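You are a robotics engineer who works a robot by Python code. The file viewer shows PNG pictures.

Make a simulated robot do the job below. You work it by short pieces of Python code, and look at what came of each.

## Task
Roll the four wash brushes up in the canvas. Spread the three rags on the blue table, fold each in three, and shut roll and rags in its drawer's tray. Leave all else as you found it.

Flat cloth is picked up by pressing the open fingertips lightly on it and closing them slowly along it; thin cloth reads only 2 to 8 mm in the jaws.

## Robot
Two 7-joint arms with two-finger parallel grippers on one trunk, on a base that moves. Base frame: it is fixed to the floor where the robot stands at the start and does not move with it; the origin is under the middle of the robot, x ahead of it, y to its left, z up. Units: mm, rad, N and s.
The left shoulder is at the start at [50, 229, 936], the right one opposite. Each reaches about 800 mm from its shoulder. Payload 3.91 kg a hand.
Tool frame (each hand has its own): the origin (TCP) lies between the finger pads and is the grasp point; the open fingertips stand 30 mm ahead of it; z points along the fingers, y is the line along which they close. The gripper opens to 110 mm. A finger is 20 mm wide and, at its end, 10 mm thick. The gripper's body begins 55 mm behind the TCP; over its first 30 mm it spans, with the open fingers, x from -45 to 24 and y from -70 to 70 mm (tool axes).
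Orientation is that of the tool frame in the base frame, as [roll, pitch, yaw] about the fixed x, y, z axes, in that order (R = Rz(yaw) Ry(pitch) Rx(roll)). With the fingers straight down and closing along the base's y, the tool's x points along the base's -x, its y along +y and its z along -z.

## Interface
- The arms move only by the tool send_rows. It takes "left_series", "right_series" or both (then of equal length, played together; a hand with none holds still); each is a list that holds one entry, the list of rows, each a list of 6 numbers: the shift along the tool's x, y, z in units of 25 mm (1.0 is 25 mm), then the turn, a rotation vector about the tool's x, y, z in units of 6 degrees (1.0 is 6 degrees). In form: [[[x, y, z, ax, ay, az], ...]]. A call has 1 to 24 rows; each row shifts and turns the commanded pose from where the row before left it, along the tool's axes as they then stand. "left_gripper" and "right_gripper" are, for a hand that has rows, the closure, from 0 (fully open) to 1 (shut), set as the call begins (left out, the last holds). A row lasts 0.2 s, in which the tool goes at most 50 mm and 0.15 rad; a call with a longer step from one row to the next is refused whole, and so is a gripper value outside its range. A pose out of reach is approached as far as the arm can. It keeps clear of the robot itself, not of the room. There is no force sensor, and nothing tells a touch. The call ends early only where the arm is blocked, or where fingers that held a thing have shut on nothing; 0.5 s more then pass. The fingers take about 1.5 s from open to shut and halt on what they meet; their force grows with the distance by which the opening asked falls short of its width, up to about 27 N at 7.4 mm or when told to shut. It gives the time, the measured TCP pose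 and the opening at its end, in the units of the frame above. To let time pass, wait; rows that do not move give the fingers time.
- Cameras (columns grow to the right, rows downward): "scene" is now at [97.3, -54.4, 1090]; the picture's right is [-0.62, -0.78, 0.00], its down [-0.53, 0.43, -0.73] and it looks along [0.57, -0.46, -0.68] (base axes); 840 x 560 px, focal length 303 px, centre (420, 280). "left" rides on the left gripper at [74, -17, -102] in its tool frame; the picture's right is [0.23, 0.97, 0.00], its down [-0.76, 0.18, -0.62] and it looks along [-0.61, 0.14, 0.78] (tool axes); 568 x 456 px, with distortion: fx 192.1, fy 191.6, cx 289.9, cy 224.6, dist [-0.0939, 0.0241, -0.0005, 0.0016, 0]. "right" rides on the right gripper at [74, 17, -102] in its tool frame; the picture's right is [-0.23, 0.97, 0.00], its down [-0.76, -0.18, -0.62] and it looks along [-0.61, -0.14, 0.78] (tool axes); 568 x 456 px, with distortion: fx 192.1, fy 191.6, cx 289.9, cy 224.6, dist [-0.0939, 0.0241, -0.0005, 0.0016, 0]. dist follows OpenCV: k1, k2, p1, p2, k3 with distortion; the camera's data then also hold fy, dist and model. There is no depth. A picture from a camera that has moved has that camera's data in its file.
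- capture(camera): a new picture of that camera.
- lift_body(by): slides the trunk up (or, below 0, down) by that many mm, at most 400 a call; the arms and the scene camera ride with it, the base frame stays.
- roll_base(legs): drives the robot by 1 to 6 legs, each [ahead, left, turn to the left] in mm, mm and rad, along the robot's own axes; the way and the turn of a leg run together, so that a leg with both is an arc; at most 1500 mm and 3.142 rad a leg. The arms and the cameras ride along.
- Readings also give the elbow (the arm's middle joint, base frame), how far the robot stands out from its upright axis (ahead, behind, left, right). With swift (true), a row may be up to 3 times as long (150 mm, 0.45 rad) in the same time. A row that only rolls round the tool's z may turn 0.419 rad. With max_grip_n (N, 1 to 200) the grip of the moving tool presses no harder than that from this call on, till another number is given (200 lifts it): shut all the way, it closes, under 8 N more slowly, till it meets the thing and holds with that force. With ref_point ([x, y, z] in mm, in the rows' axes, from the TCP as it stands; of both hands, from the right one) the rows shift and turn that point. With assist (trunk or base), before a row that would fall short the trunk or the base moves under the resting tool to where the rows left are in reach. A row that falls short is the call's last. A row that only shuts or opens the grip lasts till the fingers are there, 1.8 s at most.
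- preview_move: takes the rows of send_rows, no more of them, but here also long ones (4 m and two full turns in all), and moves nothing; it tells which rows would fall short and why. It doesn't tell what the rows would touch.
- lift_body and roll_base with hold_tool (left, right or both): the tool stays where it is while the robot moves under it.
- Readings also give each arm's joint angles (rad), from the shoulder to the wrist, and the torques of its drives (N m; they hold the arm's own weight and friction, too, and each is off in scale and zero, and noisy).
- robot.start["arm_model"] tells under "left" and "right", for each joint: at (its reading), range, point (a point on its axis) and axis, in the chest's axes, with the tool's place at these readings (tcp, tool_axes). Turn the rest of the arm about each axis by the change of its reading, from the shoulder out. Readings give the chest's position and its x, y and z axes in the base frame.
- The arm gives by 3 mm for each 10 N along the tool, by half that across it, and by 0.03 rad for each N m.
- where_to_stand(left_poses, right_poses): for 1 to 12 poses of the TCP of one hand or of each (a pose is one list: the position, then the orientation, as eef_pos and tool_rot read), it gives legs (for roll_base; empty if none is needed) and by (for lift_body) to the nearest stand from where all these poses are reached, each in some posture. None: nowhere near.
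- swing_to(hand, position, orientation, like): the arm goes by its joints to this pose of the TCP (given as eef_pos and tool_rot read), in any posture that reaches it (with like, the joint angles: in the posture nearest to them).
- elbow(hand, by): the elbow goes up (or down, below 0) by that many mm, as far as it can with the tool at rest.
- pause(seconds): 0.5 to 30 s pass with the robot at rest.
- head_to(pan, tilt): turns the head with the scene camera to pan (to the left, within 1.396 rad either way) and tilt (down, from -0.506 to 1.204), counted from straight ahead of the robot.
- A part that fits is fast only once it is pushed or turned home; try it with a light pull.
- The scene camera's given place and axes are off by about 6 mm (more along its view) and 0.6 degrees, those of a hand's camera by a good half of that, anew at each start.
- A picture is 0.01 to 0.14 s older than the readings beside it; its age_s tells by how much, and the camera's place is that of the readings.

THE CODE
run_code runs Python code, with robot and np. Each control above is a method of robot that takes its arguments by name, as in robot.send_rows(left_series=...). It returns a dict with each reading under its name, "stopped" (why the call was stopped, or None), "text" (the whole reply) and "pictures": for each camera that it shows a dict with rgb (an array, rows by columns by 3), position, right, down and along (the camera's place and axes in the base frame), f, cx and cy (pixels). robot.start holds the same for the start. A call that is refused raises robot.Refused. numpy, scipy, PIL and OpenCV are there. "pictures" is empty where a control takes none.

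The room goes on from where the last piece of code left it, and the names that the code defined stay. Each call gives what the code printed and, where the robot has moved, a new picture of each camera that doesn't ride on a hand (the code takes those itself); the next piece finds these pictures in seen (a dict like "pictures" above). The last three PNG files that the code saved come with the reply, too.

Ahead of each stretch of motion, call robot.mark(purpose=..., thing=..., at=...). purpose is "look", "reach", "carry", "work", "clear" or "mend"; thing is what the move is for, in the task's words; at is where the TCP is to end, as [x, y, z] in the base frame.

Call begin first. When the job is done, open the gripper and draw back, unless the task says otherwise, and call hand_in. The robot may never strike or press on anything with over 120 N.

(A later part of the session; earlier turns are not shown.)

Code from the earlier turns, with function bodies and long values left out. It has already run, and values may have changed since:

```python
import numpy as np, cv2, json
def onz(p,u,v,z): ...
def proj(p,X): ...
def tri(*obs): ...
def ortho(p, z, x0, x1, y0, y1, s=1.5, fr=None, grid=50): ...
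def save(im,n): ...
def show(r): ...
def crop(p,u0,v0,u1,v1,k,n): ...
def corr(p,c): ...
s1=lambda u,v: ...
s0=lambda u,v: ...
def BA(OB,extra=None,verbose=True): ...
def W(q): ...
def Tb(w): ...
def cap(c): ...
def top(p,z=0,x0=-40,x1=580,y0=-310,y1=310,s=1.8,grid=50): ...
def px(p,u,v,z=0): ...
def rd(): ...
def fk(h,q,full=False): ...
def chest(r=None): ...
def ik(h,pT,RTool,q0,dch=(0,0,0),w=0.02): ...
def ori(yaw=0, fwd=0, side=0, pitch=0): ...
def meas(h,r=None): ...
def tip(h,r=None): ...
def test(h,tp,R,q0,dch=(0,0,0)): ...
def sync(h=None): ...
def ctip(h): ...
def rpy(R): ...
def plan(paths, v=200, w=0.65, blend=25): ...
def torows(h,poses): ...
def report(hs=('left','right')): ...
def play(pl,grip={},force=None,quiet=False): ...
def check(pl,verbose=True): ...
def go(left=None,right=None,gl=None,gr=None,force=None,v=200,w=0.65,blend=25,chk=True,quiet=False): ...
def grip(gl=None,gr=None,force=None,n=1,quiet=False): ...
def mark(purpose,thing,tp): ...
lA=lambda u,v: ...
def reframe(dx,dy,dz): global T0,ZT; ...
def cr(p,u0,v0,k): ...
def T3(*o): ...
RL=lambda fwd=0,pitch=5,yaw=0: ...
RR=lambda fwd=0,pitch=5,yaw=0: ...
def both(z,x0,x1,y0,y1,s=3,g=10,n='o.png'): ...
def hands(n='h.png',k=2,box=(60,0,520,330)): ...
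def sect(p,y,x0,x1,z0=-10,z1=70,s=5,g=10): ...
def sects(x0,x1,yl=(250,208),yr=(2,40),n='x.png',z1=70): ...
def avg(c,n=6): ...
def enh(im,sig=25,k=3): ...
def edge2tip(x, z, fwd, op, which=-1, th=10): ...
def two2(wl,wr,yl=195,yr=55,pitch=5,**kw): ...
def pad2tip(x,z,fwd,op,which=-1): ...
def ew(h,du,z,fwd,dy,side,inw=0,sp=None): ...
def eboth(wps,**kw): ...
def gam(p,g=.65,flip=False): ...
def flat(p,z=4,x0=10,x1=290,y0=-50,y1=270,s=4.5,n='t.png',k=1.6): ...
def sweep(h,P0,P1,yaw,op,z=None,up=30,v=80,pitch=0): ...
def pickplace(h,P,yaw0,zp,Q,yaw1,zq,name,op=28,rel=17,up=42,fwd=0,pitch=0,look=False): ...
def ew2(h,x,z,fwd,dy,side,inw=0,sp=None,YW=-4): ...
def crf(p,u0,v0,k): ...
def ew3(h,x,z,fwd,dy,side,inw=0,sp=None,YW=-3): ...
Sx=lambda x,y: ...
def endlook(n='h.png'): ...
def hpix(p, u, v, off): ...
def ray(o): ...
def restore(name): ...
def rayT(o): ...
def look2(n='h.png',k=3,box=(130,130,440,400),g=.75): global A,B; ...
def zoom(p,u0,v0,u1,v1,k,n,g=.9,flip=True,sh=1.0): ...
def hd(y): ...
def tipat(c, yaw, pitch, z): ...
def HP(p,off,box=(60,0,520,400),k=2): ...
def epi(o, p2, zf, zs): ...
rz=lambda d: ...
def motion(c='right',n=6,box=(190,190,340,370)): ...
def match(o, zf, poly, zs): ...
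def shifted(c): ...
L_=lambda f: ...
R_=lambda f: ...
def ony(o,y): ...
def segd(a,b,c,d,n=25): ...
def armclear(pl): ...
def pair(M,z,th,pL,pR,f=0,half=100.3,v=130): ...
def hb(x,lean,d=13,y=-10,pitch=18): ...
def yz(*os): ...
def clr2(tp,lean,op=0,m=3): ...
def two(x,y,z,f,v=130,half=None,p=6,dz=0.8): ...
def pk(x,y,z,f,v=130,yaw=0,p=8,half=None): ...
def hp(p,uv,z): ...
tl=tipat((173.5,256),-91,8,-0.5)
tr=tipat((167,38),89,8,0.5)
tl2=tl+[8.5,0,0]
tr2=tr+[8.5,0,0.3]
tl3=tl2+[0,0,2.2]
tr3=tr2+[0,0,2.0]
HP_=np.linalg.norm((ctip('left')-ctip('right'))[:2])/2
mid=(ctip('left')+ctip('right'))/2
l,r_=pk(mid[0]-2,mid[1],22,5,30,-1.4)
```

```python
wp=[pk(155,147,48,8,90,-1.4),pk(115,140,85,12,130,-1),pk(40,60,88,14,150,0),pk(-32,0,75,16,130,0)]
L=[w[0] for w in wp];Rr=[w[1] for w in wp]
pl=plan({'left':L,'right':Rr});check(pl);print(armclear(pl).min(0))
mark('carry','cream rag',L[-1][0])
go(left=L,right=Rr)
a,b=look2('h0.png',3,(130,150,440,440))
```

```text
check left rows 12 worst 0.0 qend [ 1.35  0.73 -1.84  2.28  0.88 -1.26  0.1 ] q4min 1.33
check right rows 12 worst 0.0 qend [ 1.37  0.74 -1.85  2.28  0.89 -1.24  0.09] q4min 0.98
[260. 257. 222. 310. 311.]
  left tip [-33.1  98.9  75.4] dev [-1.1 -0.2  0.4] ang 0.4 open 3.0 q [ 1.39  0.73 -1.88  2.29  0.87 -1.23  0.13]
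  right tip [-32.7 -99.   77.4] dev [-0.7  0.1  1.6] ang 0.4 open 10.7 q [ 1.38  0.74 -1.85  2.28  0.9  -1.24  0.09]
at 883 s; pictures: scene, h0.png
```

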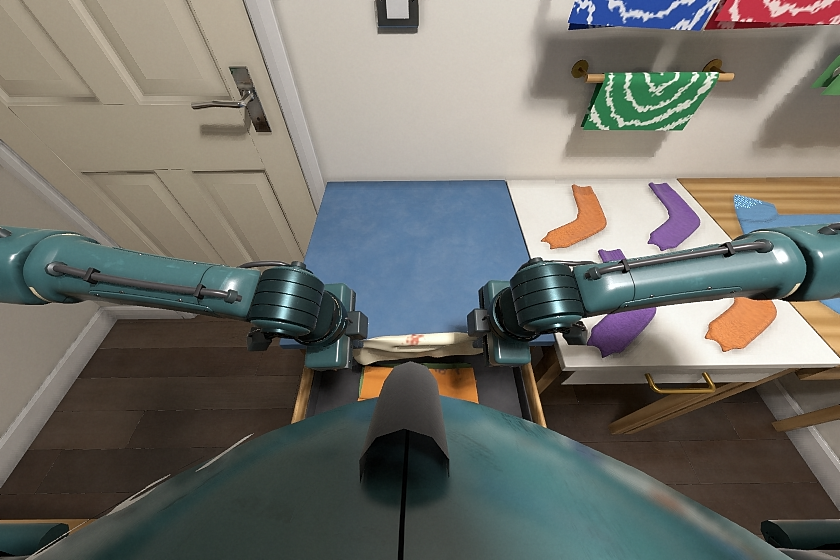

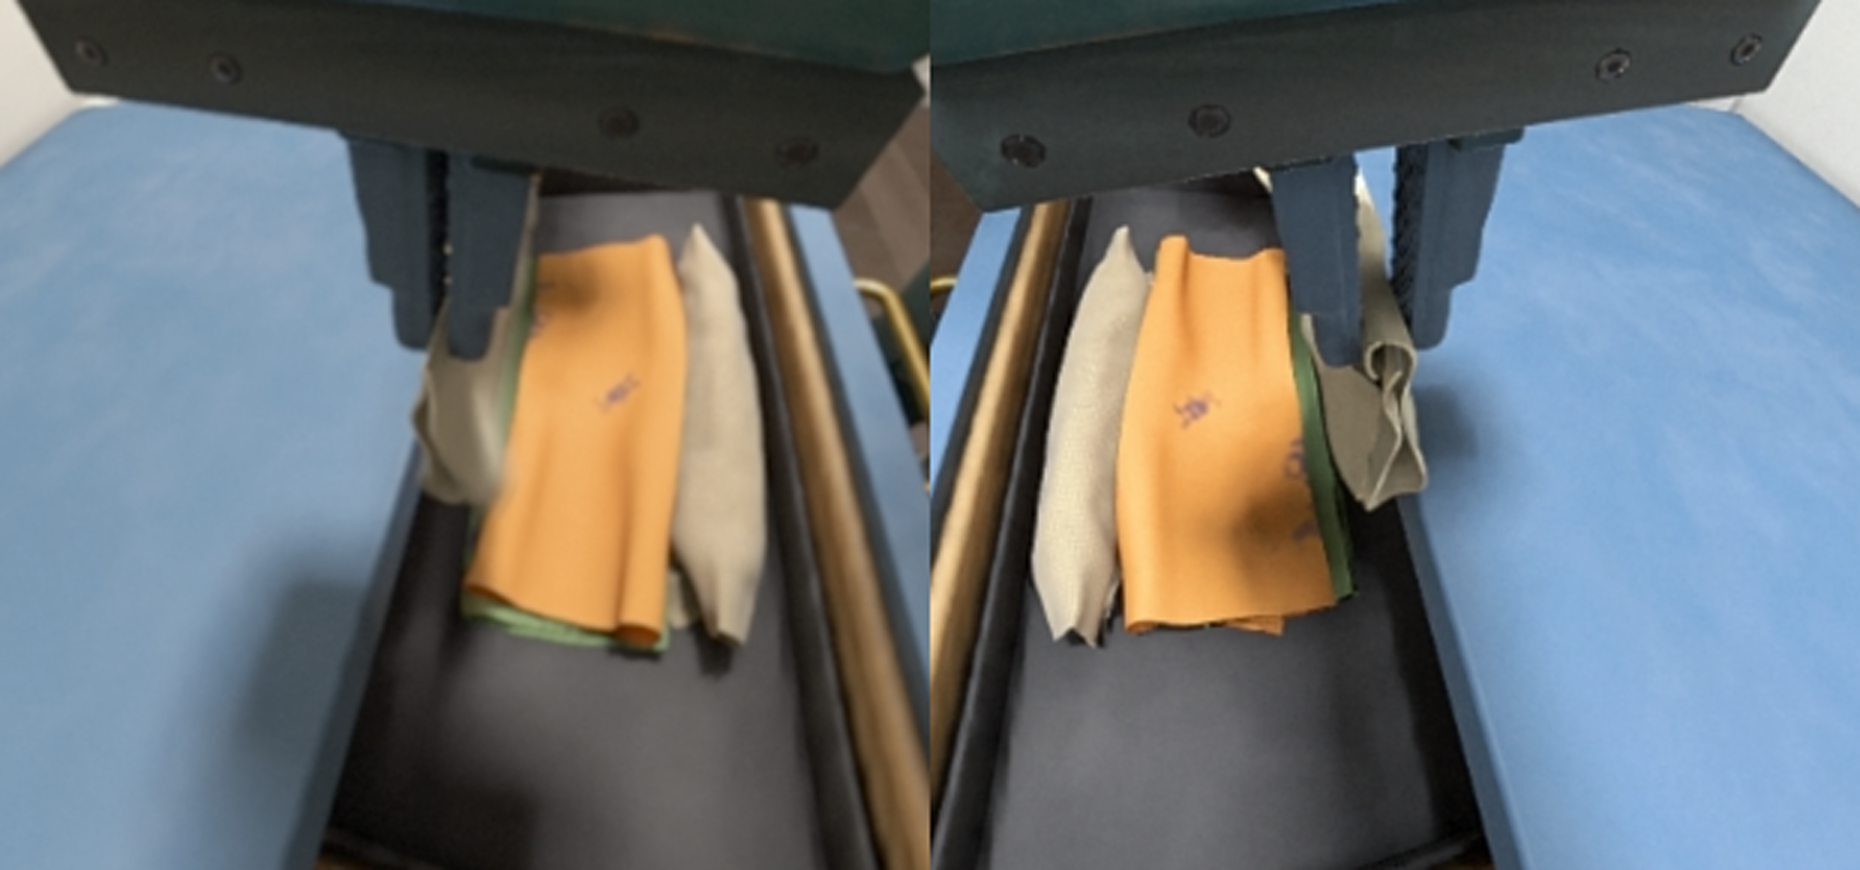

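```python
S=avg('scene',4)
Z=zoom(S,320,300,520,410,8,'s.png',.9,False,.8)
ZA=zoom(a,220,220,360,370,7,'a.png',.7)
ZB=zoom(b,210,220,350,370,7,'b.png',.8)
```

```text
at 883 s; pictures: s.png, a.png, b.png
```

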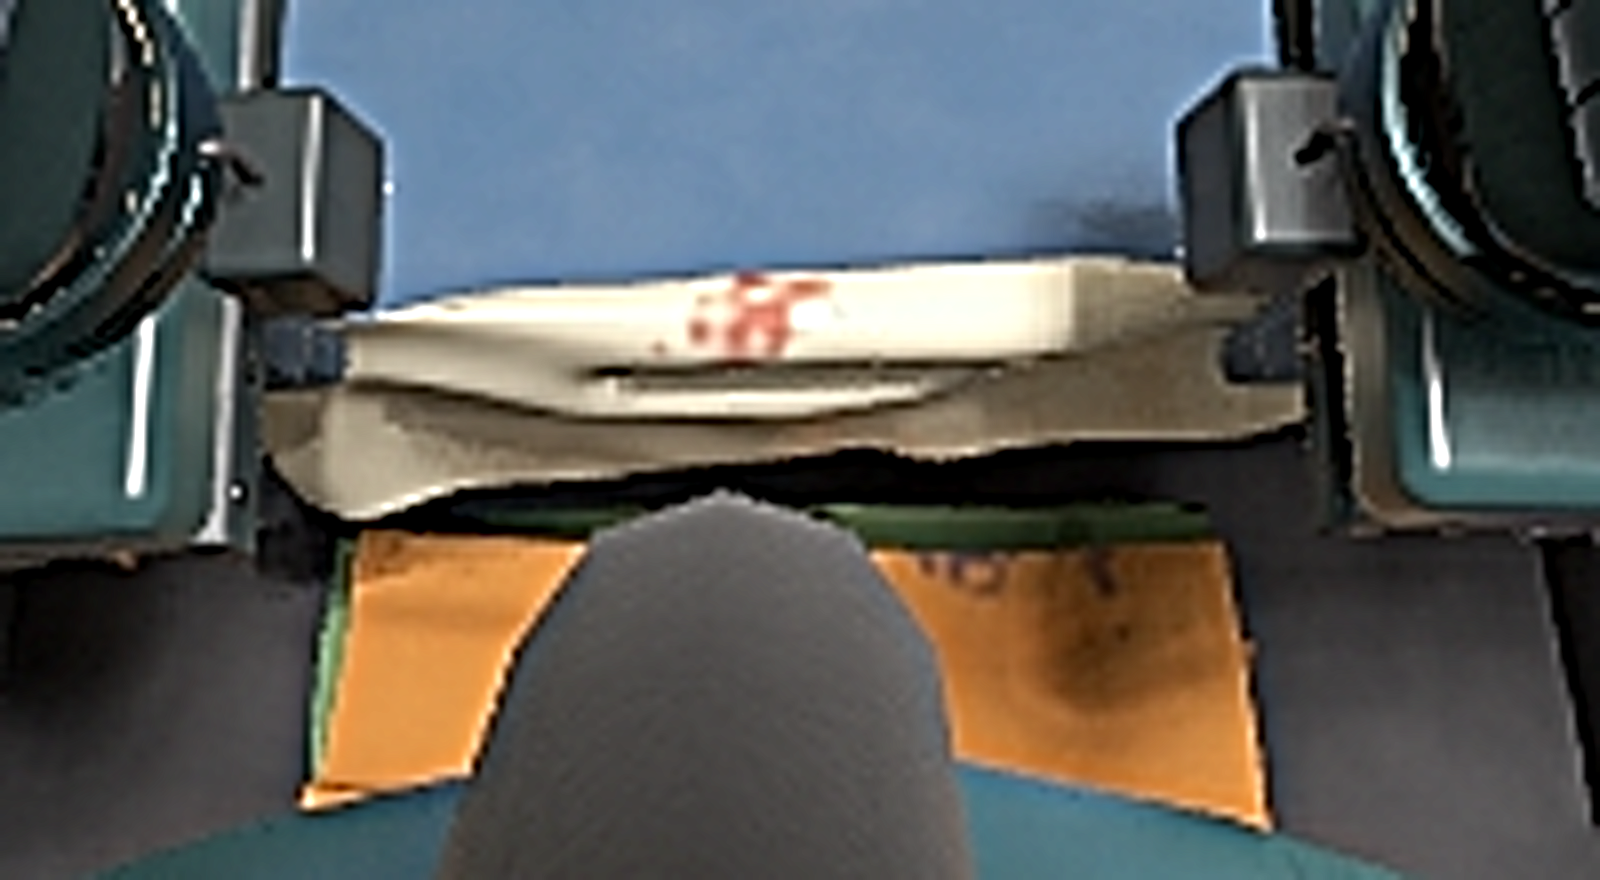

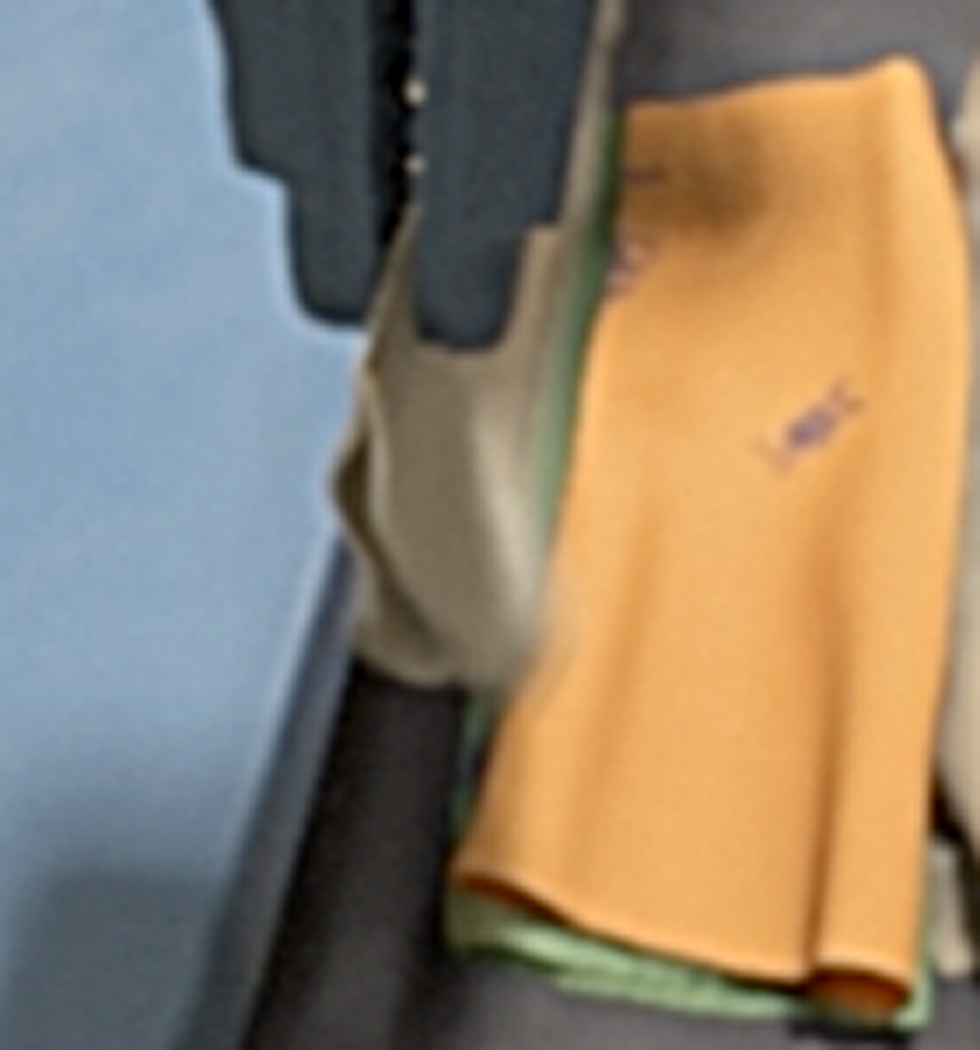

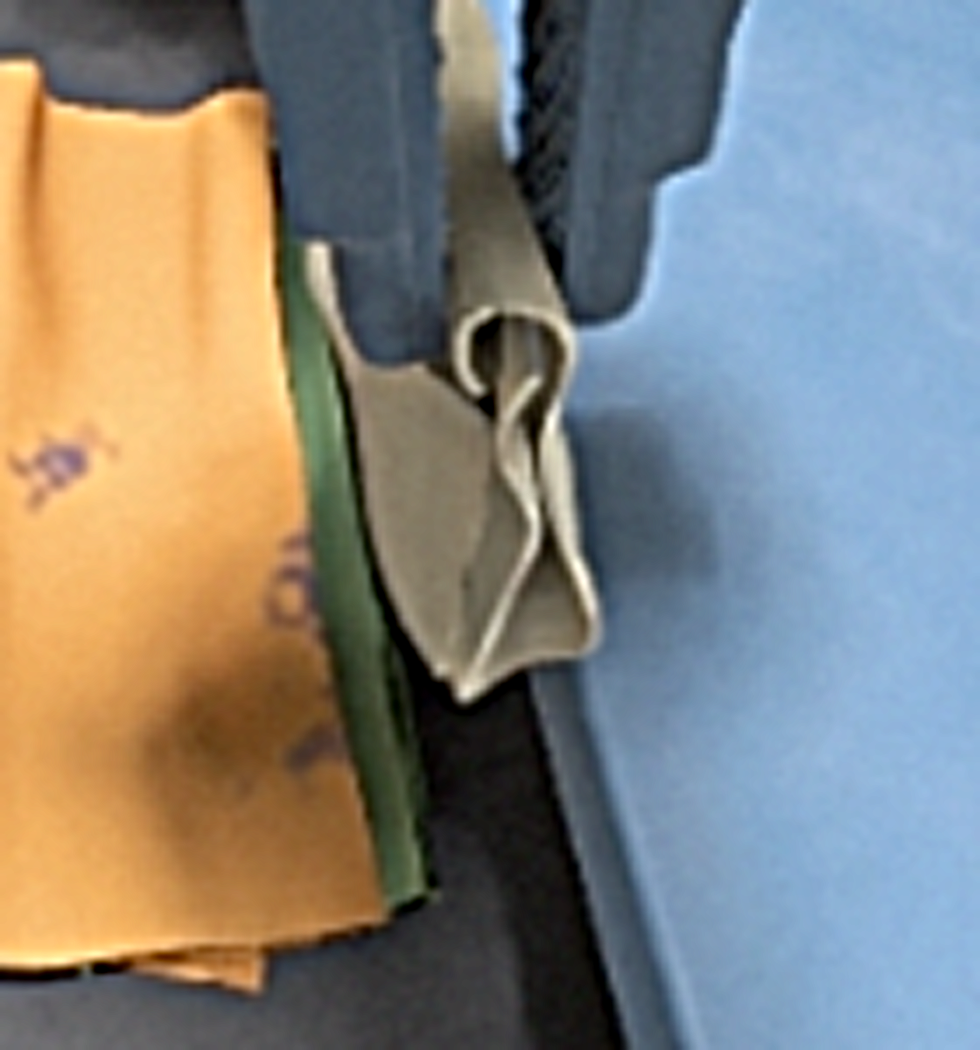

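```python
for y in (-118,-124):
    print('R y',y,[ony(ZB(u,v),y)[[0,2]].tolist() for u,v in [(465,695),(595,640),(535,380),(510,312),(535,530)]])
for y in (118,124):
    print('L y',y,[ony(ZA(u,v),y)[[0,2]].tolist() for u,v in [(440,680),(370,660),(335,480),(370,370),(520,680)]])
for x,z,l in [(-40,20,22),(-24,-20,37),(-18,-33,40),(-14,-33,42),(-10,-36,45),(-6,-40,48),(-4,-44,50),(-30,-42,36),(-42,-46,31),(-68,-64,17),(-86,-80,5)]:
    print(x,z,l,clr2((x,z),l,11))
```

```text
R y -118 [[-20.0, 6.0], [-4.0, 19.0], [-32.0, 82.0], [-38.0, 94.0], [-23.0, 52.0]]
R y -124 [[-25.0, 21.0], [-10.0, 33.0], [-36.0, 91.0], [-41.0, 101.0], [-28.0, 63.0]]
L y 118 [[-24.0, 6.0], [-15.0, 10.0], [-24.0, 58.0], [-34.0, 81.0], [-37.0, 9.0]]
L y 124 [[-29.0, 20.0], [-20.0, 24.0], [-28.0, 68.0], [-38.0, 89.0], [-40.0, 23.0]]
-40 20 22 [ 36. 104. 124. 134.]
-24 -20 37 [12. 51. 65. 83.]
-18 -33 40 [ 6. 43. 52. 67.]
-14 -33 42 [ 2. 43. 52. 66.]
-10 -36 45 [ 0. 37. 48. 60.]
-6 -40 48 [ 0. 31. 43. 55.]
-4 -44 50 [ 2. 25. 37. 50.]
-30 -42 36 [19. 35. 45. 62.]
-42 -46 31 [32. 30. 45. 65.]
-68 -64 17 [43. 25. 49. 63.]
-86 -80 5 [25. 25. 48. 46.]
at 883 s; pictures: none, as the robot has not moved
```

```python
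wp=[pk(-42,0,20,20,110),pk(-25,0,-20,37,70)]
L=[w[0] for w in wp];Rr=[w[1] for w in wp]
pl=plan({'left':L,'right':Rr});check(pl);print(armclear(pl).min(0))
mark('carry','cream rag',L[-1][0])
go(left=L,right=Rr)
a,b=look2('h0.png',3,(130,150,440,440))
ZA=zoom(a,220,220,380,380,6,'a.png',.7)
ZB=zoom(b,190,220,350,380,6,'b.png',.8)
```

```text
check left rows 6 worst 0.0 qend [ 1.06  0.65 -2.06  2.15  0.04 -1.28  0.39] q4min 2.15
check right rows 6 worst 0.0 qend [ 1.04  0.66 -2.04  2.15  0.04 -1.26  0.36] q4min 2.15
[260. 257. 222. 310. 311.]
  left tip [-26.4  99.  -20.1] dev [-1.4 -0.1 -0.1] ang 0.1 open 3.0 q [ 1.06  0.64 -2.08  2.15  0.04 -1.28  0.4 ]
  right tip [-26.1 -99.4 -18.3] dev [-1.1 -0.3  0.9] ang 0.1 open 10.7 q [ 1.05  0.66 -2.05  2.15  0.04 -1.26  0.37]
at 885 s; pictures: scene, h0.png, a.png, b.png
```

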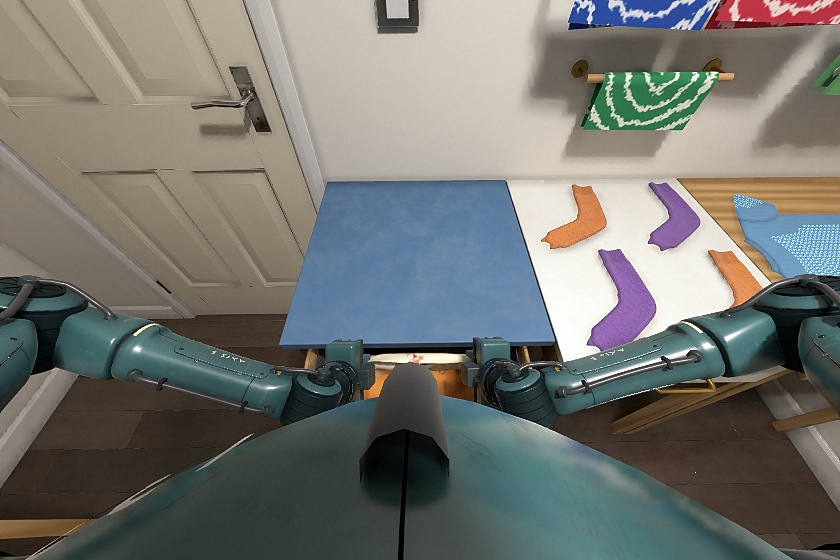

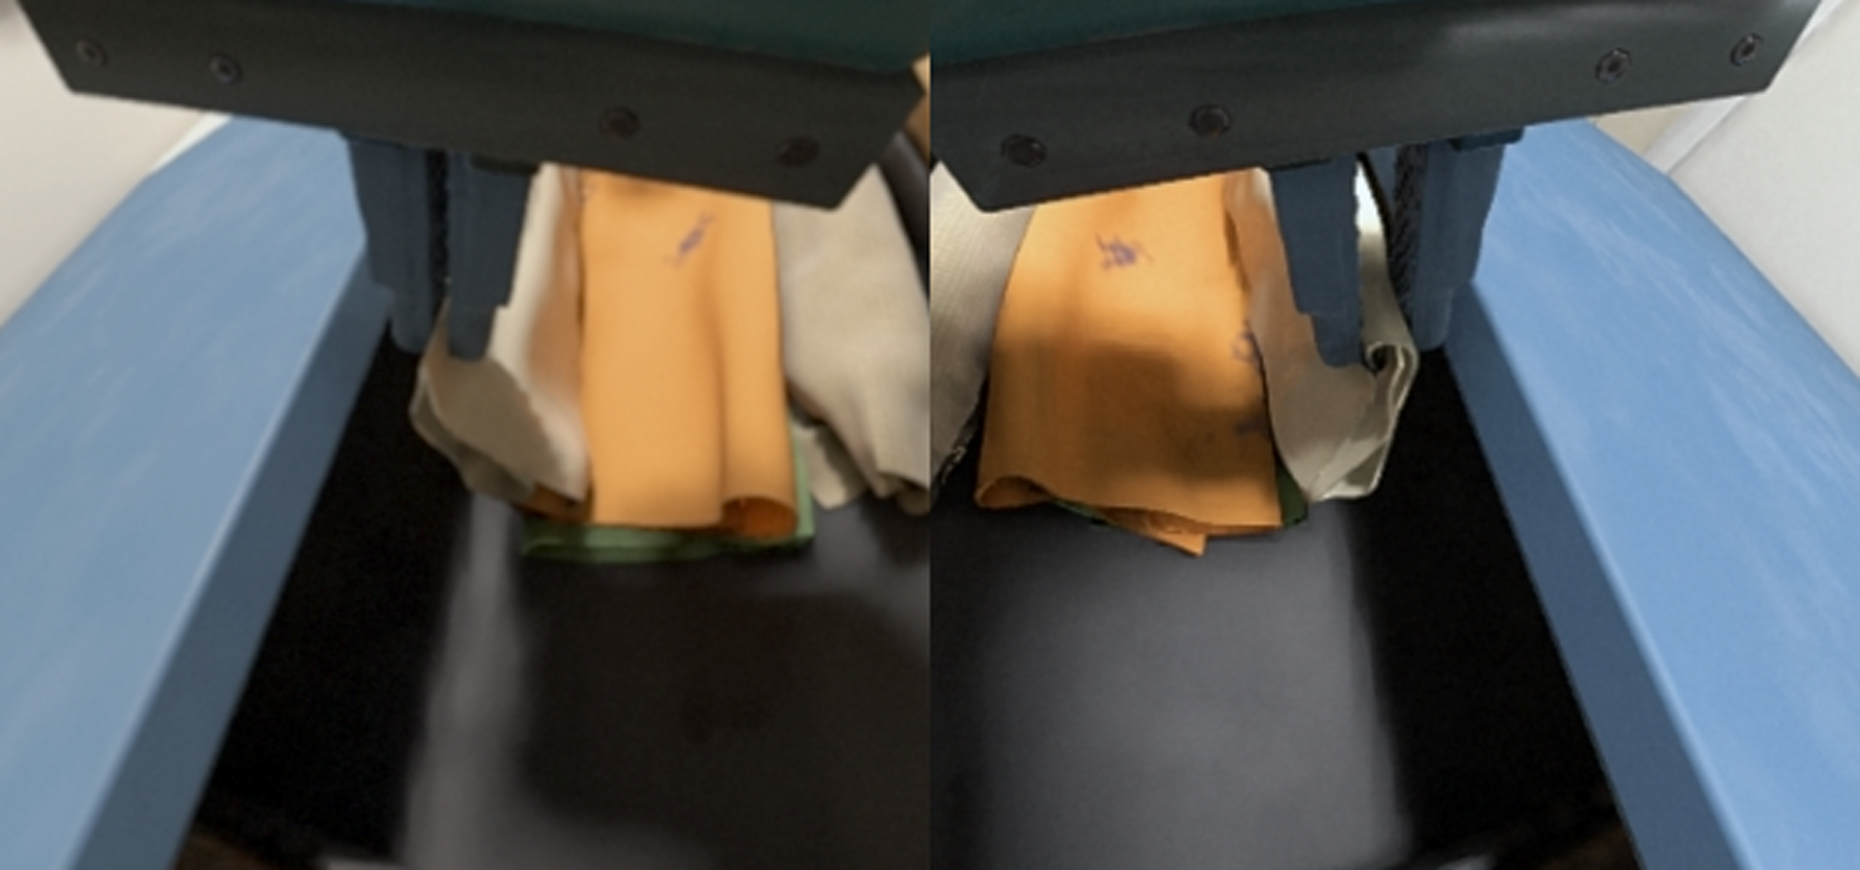

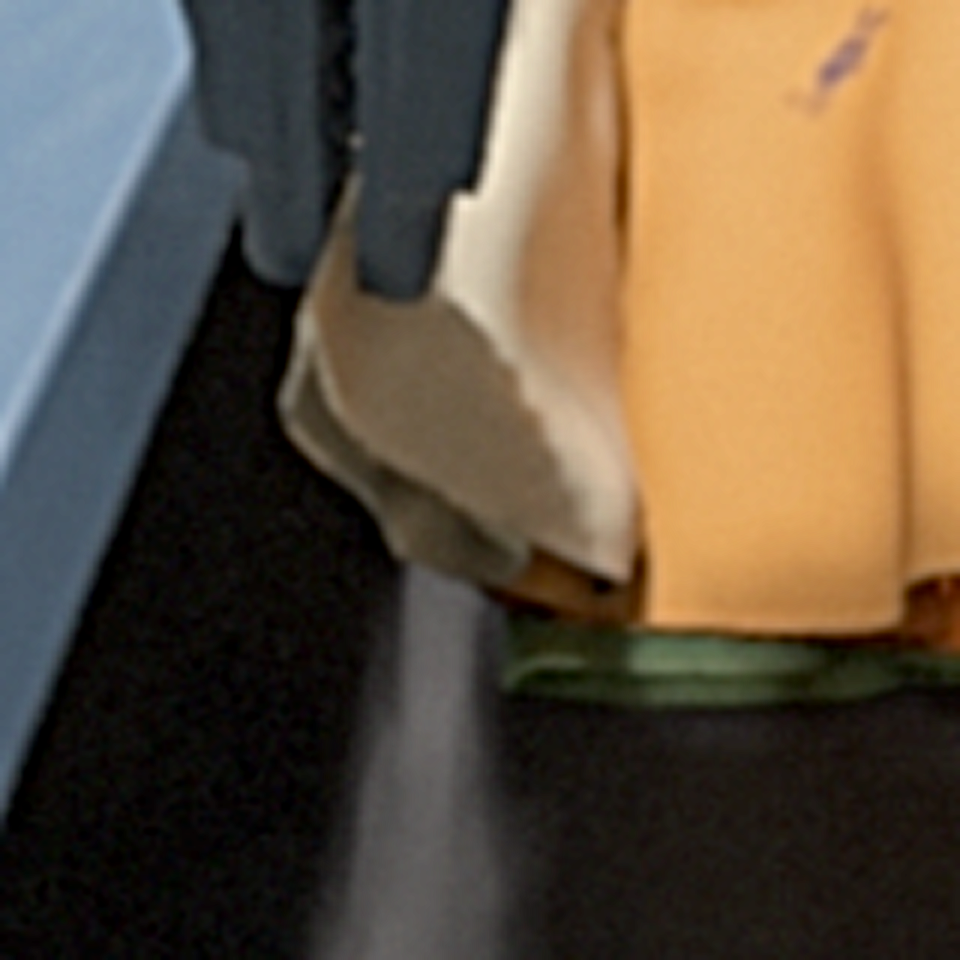

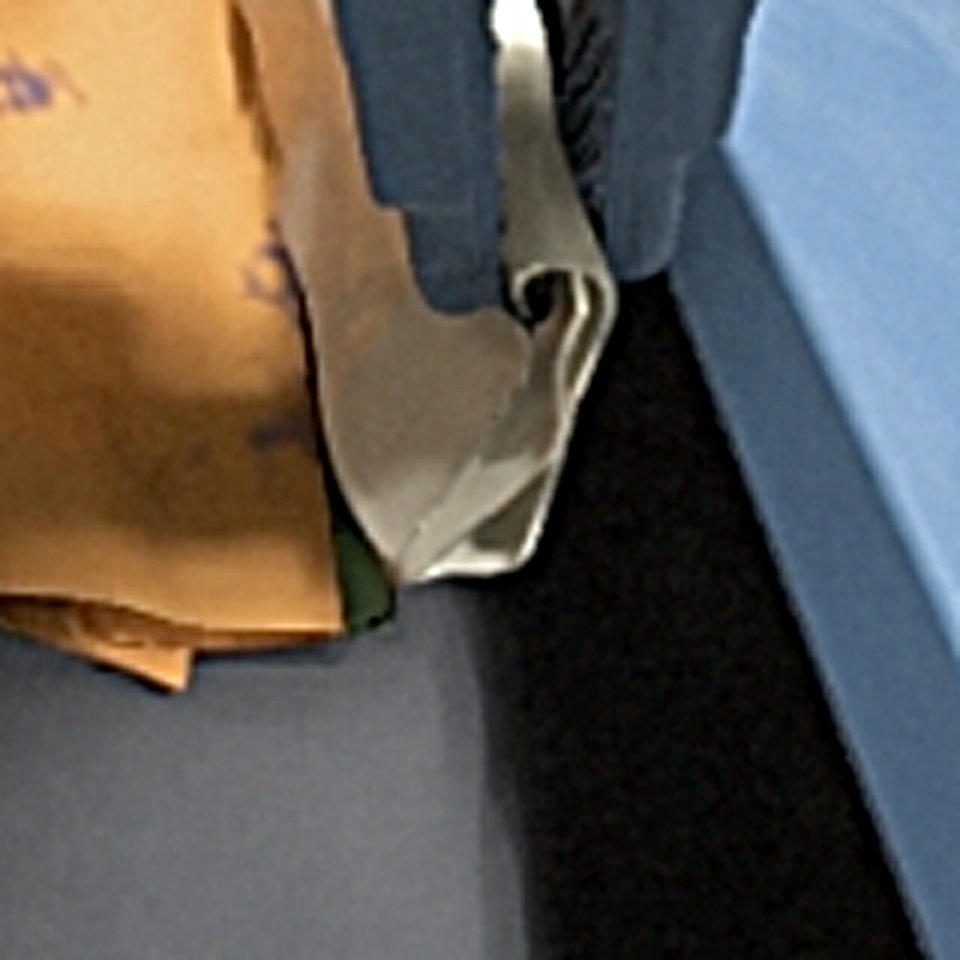

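```python
for y in (-114,-118,-122):
    print('R y',y,[ony(ZB(u,v),y)[[0,2]].tolist() for u,v in [(402,585),(525,565),(560,445),(590,300),(560,268)]])
for y in (112,118,122):
    print('L y',y,[ony(ZA(u,v),y)[[0,2]].tolist() for u,v in [(630,585),(525,560),(485,588),(400,560),(283,405),(305,320)]])
print('orange far L',px(*ZA(500,600),-100).round(),'green far L',px(*ZA(505,685),-112).round(),'orange far R',px(*ZB(340,630),-100).round(),px(*ZB(390,620),-110).round())
S=avg('scene',4)
Z=zoom(S,340,325,500,410,10,'s.png',.9,False,.8)
```

```text
R y -114 [[-6.0, -88.0], [13.0, -78.0], [-6.0, -43.0], [-23.0, -13.0], [-31.0, -9.0]]
R y -118 [[-11.0, -80.0], [7.0, -71.0], [-11.0, -37.0], [-28.0, -9.0], [-35.0, -5.0]]
R y -122 [[-17.0, -72.0], [0.0, -63.0], [-17.0, -32.0], [-33.0, -4.0], [-40.0, -1.0]]
L y 112 [[-30.0, -102.0], [-16.0, -90.0], [-4.0, -99.0], [6.0, -87.0], [-4.0, -39.0], [-20.0, -22.0]]
L y 118 [[-36.0, -90.0], [-23.0, -79.0], [-12.0, -87.0], [-2.0, -76.0], [-12.0, -32.0], [-27.0, -16.0]]
L y 122 [[-40.0, -81.0], [-28.0, -72.0], [-17.0, -79.0], [-8.0, -69.0], [-17.0, -27.0], [-31.0, -12.0]]
orange far L [  -7.  114. -100.] green far L [  -2.  124. -112.] orange far R [ -11. -116. -100.] [   6. -110. -110.]
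at 885 s; pictures: s.png
```

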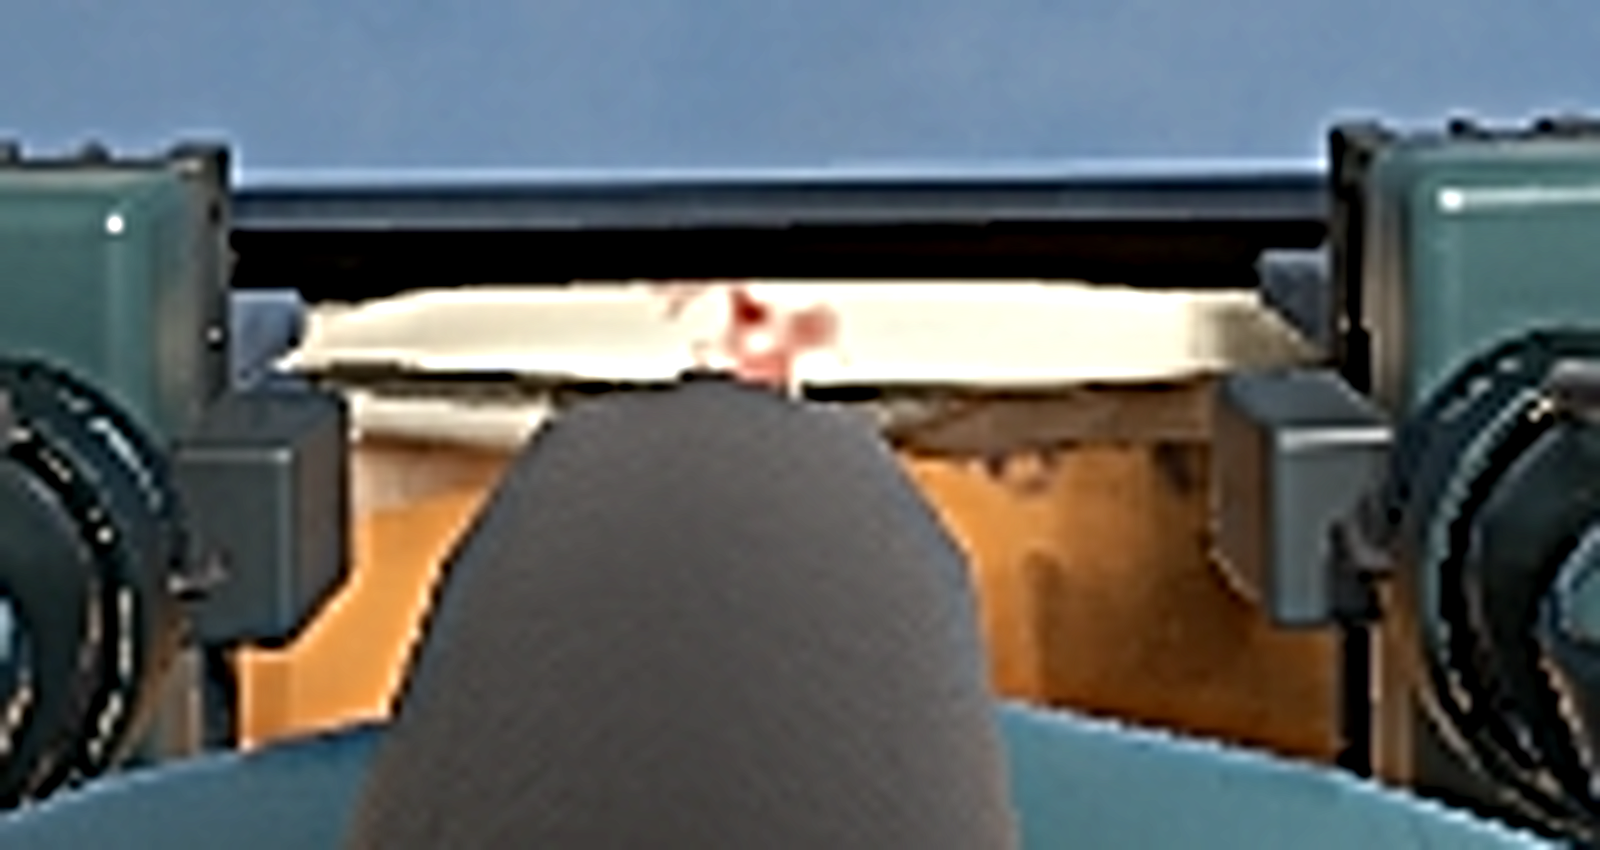

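```python
for x,z in [(-20,-28),(-18,-28),(-16,-28),(-14,-30),(-12,-32)]:
    print(x,z,[(l,clr2((x,z),l,3)[0],clr2((x,z),l,11)[0]) for l in (40,44,48,52)])
for l in (44,48,52):
    w=pk(-17,0,-28,l,60)
    pl=plan({'left':[w[0]],'right':[w[1]]});check(pl)
    for h in ('left','right'):
        print(l,h,robot.preview_move(**{h+'_series':[torows(h,pl[h])]})['text'][:300])
```

```text
-20 -28 [(40, np.float64(11.0), np.float64(8.0)), (44, np.float64(12.0), np.float64(9.0)), (48, np.float64(12.0), np.float64(10.0)), (52, np.float64(13.0), np.float64(10.0))]
-18 -28 [(40, np.float64(9.0), np.float64(6.0)), (44, np.float64(10.0), np.float64(7.0)), (48, np.float64(10.0), np.float64(8.0)), (52, np.float64(11.0), np.float64(8.0))]
-16 -28 [(40, np.float64(7.0), np.float64(4.0)), (44, np.float64(8.0), np.float64(5.0)), (48, np.float64(8.0), np.float64(6.0)), (52, np.float64(9.0), np.float64(6.0))]
-14 -30 [(40, np.float64(5.0), np.float64(2.0)), (44, np.float64(6.0), np.float64(3.0)), (48, np.float64(6.0), np.float64(4.0)), (52, np.float64(7.0), np.float64(4.0))]
-12 -32 [(40, np.float64(3.0), np.float64(0.0)), (44, np.float64(4.0), np.float64(1.0)), (48, np.float64(4.0), np.float64(2.0)), (52, np.float64(5.0), np.float64(2.0))]
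check left rows 1 worst 0.0 qend [ 1.01  0.62 -2.1   2.09 -0.14 -1.32  0.46] q4min 2.09
check right rows 1 worst 0.0 qend [ 0.99  0.64 -2.08  2.09 -0.15 -1.3   0.43] q4min 2.09
44 left every row is in reach
44 right every row is in reach
check left rows 2 worst 0.0 qend [ 0.98  0.61 -2.12  2.08 -0.24 -1.36  0.49] q4min 2.08
check right rows 2 worst 0.0 qend [ 0.96  0.62 -2.1   2.08 -0.25 -1.34  0.46] q4min 2.08
48 left every row is in reach
48 right every row is in reach
check left rows 3 worst 0.0 qend [ 0.95  0.59 -2.14  2.05 -0.34 -1.4   0.51] q4min 2.05
check right rows 3 worst 0.0 qend [ 0.93  0.61 -2.12  2.06 -0.35 -1.38  0.48] q4min 2.06
52 left every row is in reach
52 right every row is in reach
at 885 s; pictures: scene
```

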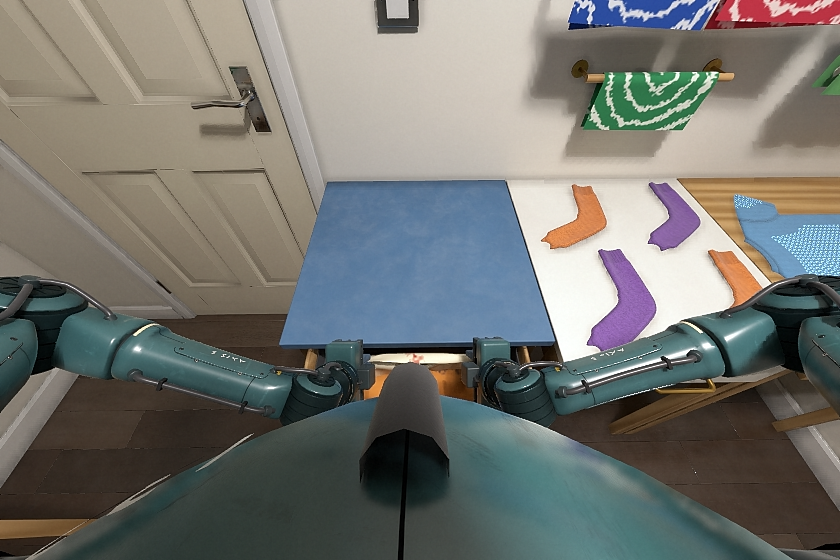

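```python
wp=[pk(-17.5,0,-27,40,40,-1.0),pk(-24,0,-34,38,35,-0.8),pk(-44,0,-45,31,45,0)]
L=[w[0] for w in wp];Rr=[w[1] for w in wp]
print([x[0].round(1) for x in L],[x[0].round(1) for x in Rr])
mark('carry','cream rag',L[-1][0])
go(left=L,right=Rr,blend=4)
a,b=look2('h0.png',3,(130,150,440,440))
ZA=zoom(a,200,220,380,380,6,'a.png',.7)
ZB=zoom(b,190,220,370,380,6,'b.png',.8)
```

```text
[array([-15.8,  99.1, -27. ]), array([-22.6,  99.1, -34. ]), array([-44. ,  99.1, -45. ])] [array([-19.2, -99.1, -26.2]), array([-25.4, -99.1, -33.2]), array([-44. , -99.1, -44.2])]
  left tip [-44.8  99.  -44.2] dev [-0.8 -0.1  0.8] ang 0.3 open 3.0 q [ 1.03  0.64 -2.07  2.11  0.11 -1.22  0.38]
  right tip [-44.4 -98.8 -42.7] dev [-0.4  0.3  1.5] ang 0.3 open 10.7 q [ 1.02  0.65 -2.05  2.12  0.12 -1.21  0.35]
at 886 s; pictures: scene, h0.png, a.png, b.png
```

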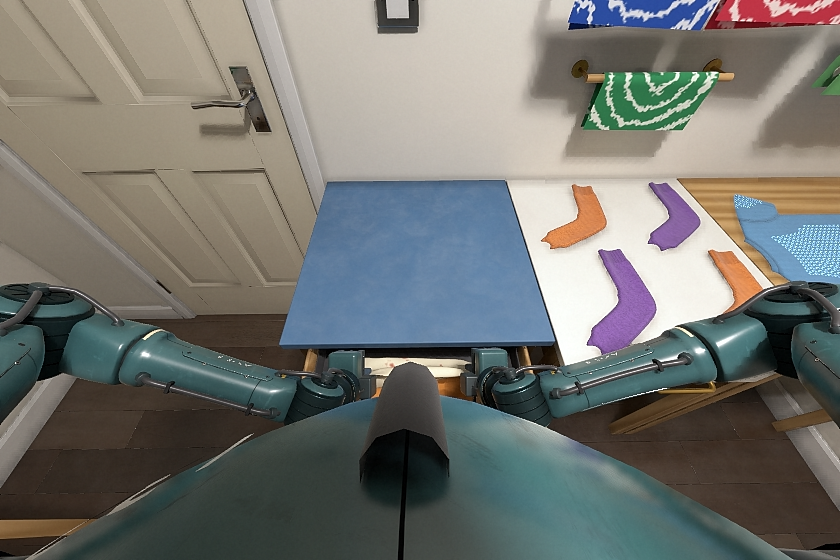

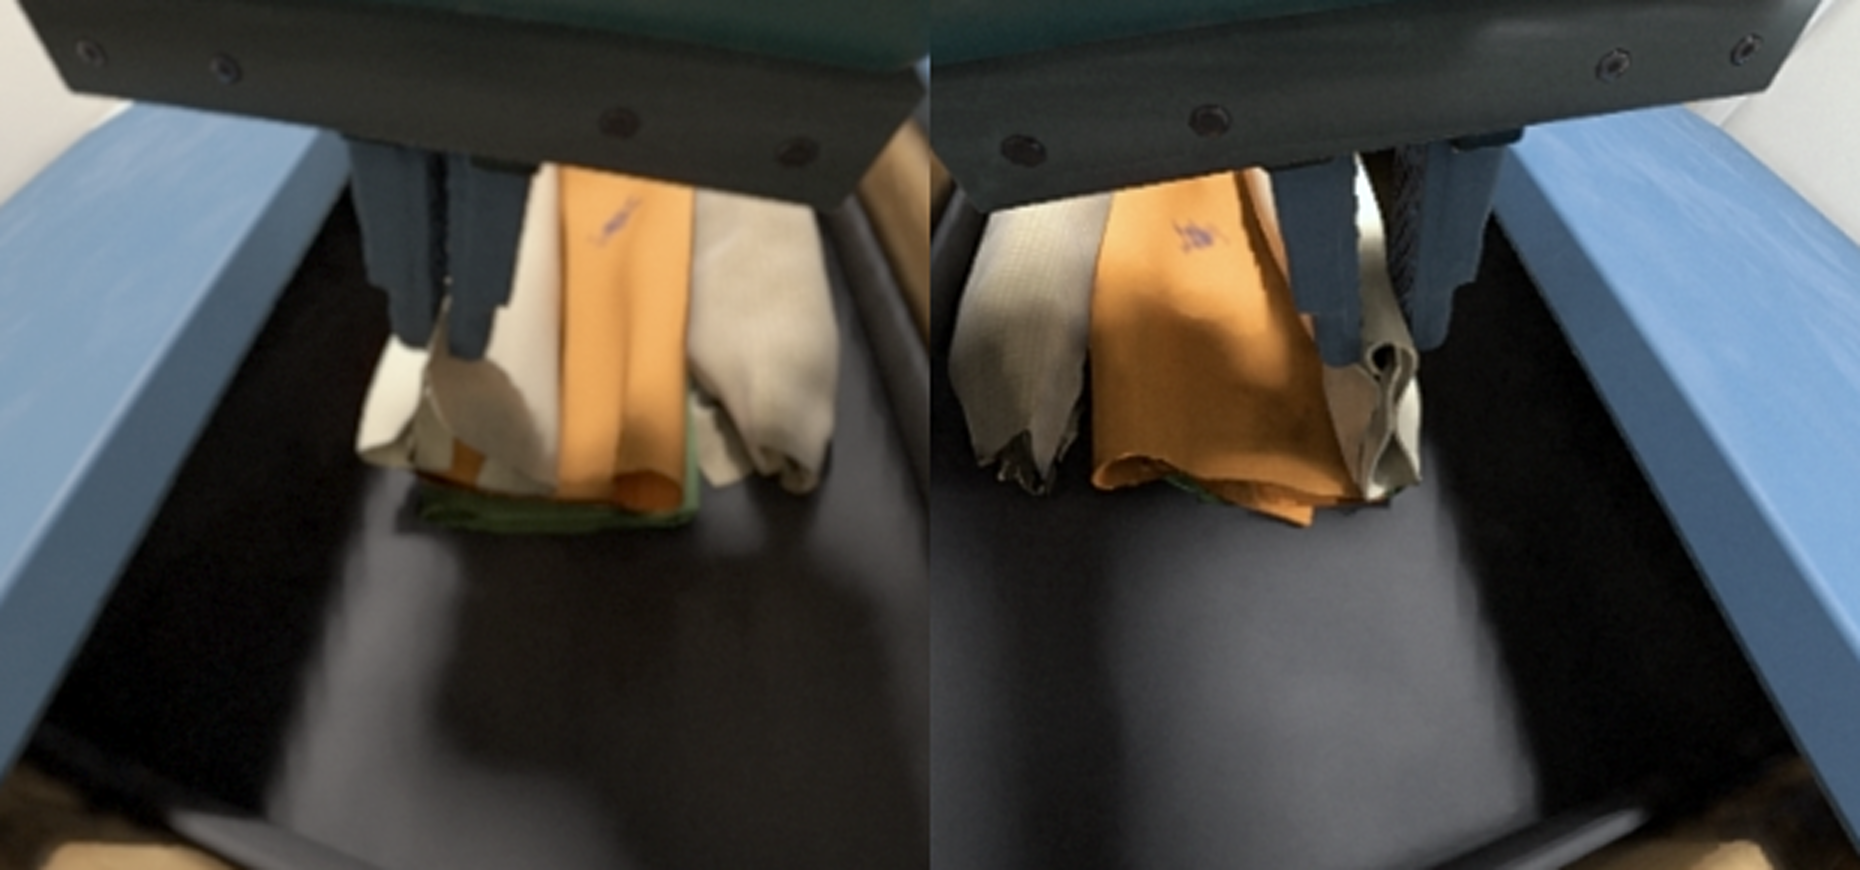

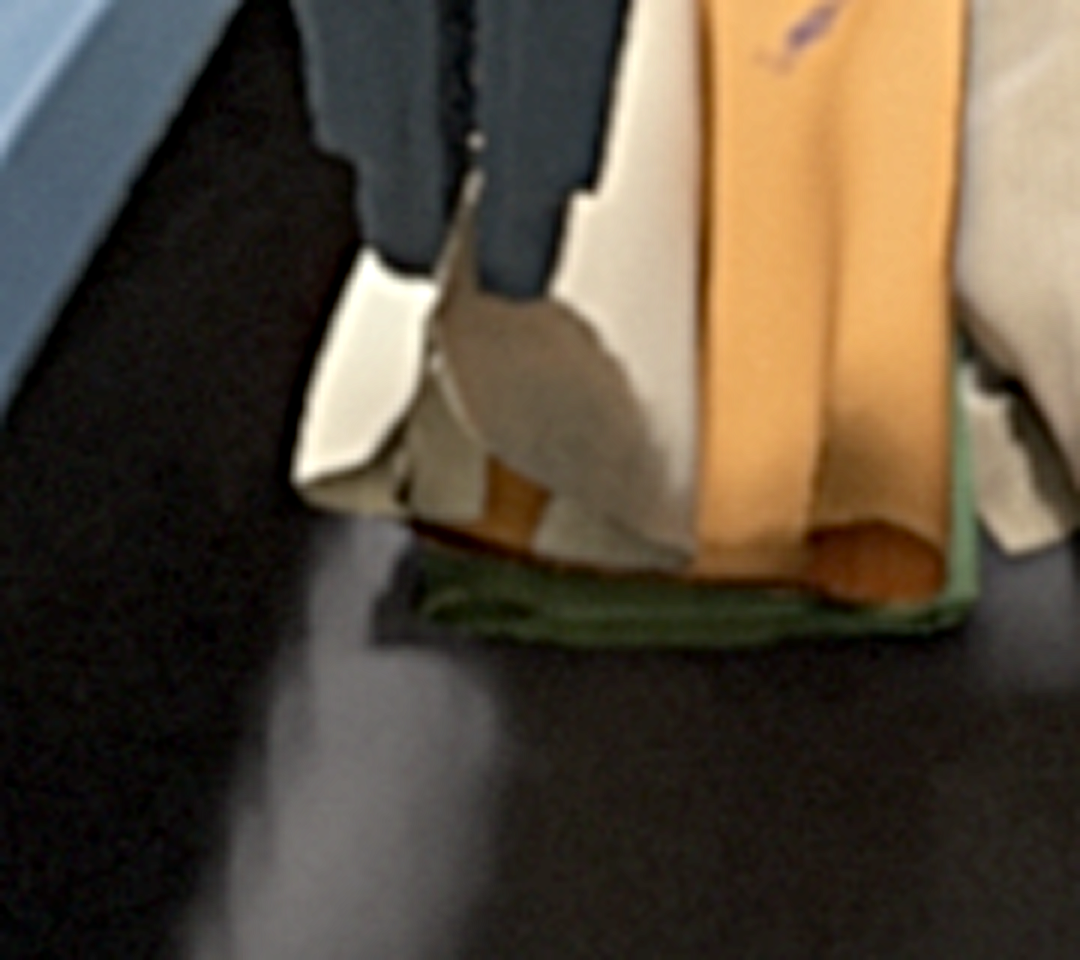

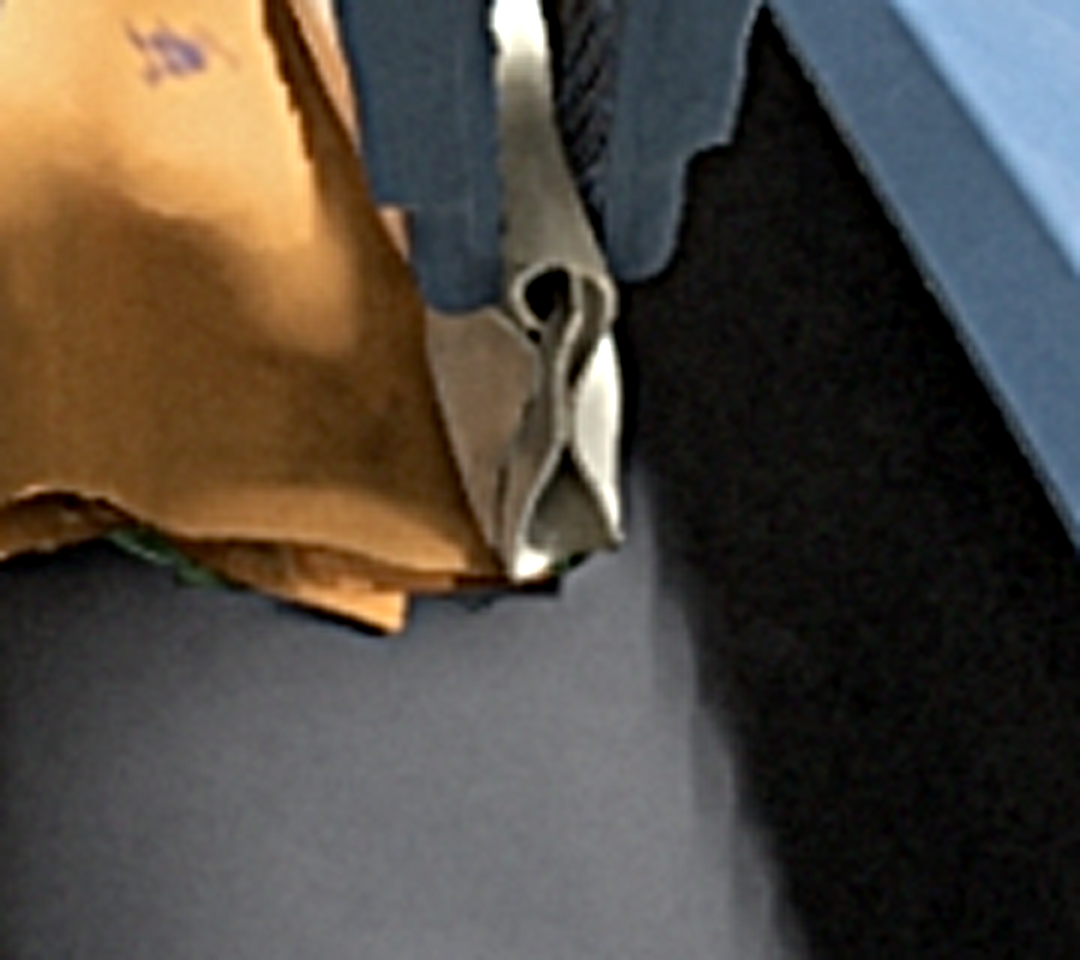

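```python
print('L',[px(*ZA(u,v),z).round().tolist() for u,v,z in [(540,550,-99),(552,495,-99),(695,560,-96),(700,300,-96),(700,20,-96),(415,520,-99),(487,520,-99),(295,485,-90),(870,520,-86),(945,570,-96)]])
print('R',[px(*ZB(u,v),z).round().tolist() for u,v,z in [(515,580,-100),(470,490,-100),(420,290,-100),(280,20,-100),(620,540,-90)]])
S=avg('scene',4)
Z=zoom(S,340,325,500,410,10,'s.png',.9,False,.8)
```

```text
L [[-32.0, 118.0, -99.0], [-32.0, 108.0, -99.0], [-59.0, 122.0, -96.0], [-56.0, 75.0, -96.0], [-49.0, -2.0, -96.0], [-6.0, 112.0, -99.0], [-21.0, 112.0, -99.0], [15.0, 109.0, -90.0], [-87.0, 122.0, -86.0], [-94.0, 125.0, -96.0]]
R [[-19.0, -119.0, -100.0], [-24.0, -104.0, -100.0], [-25.0, -62.0, -100.0], [-47.0, 9.0, -100.0], [-4.0, -117.0, -90.0]]
at 886 s; pictures: s.png
```

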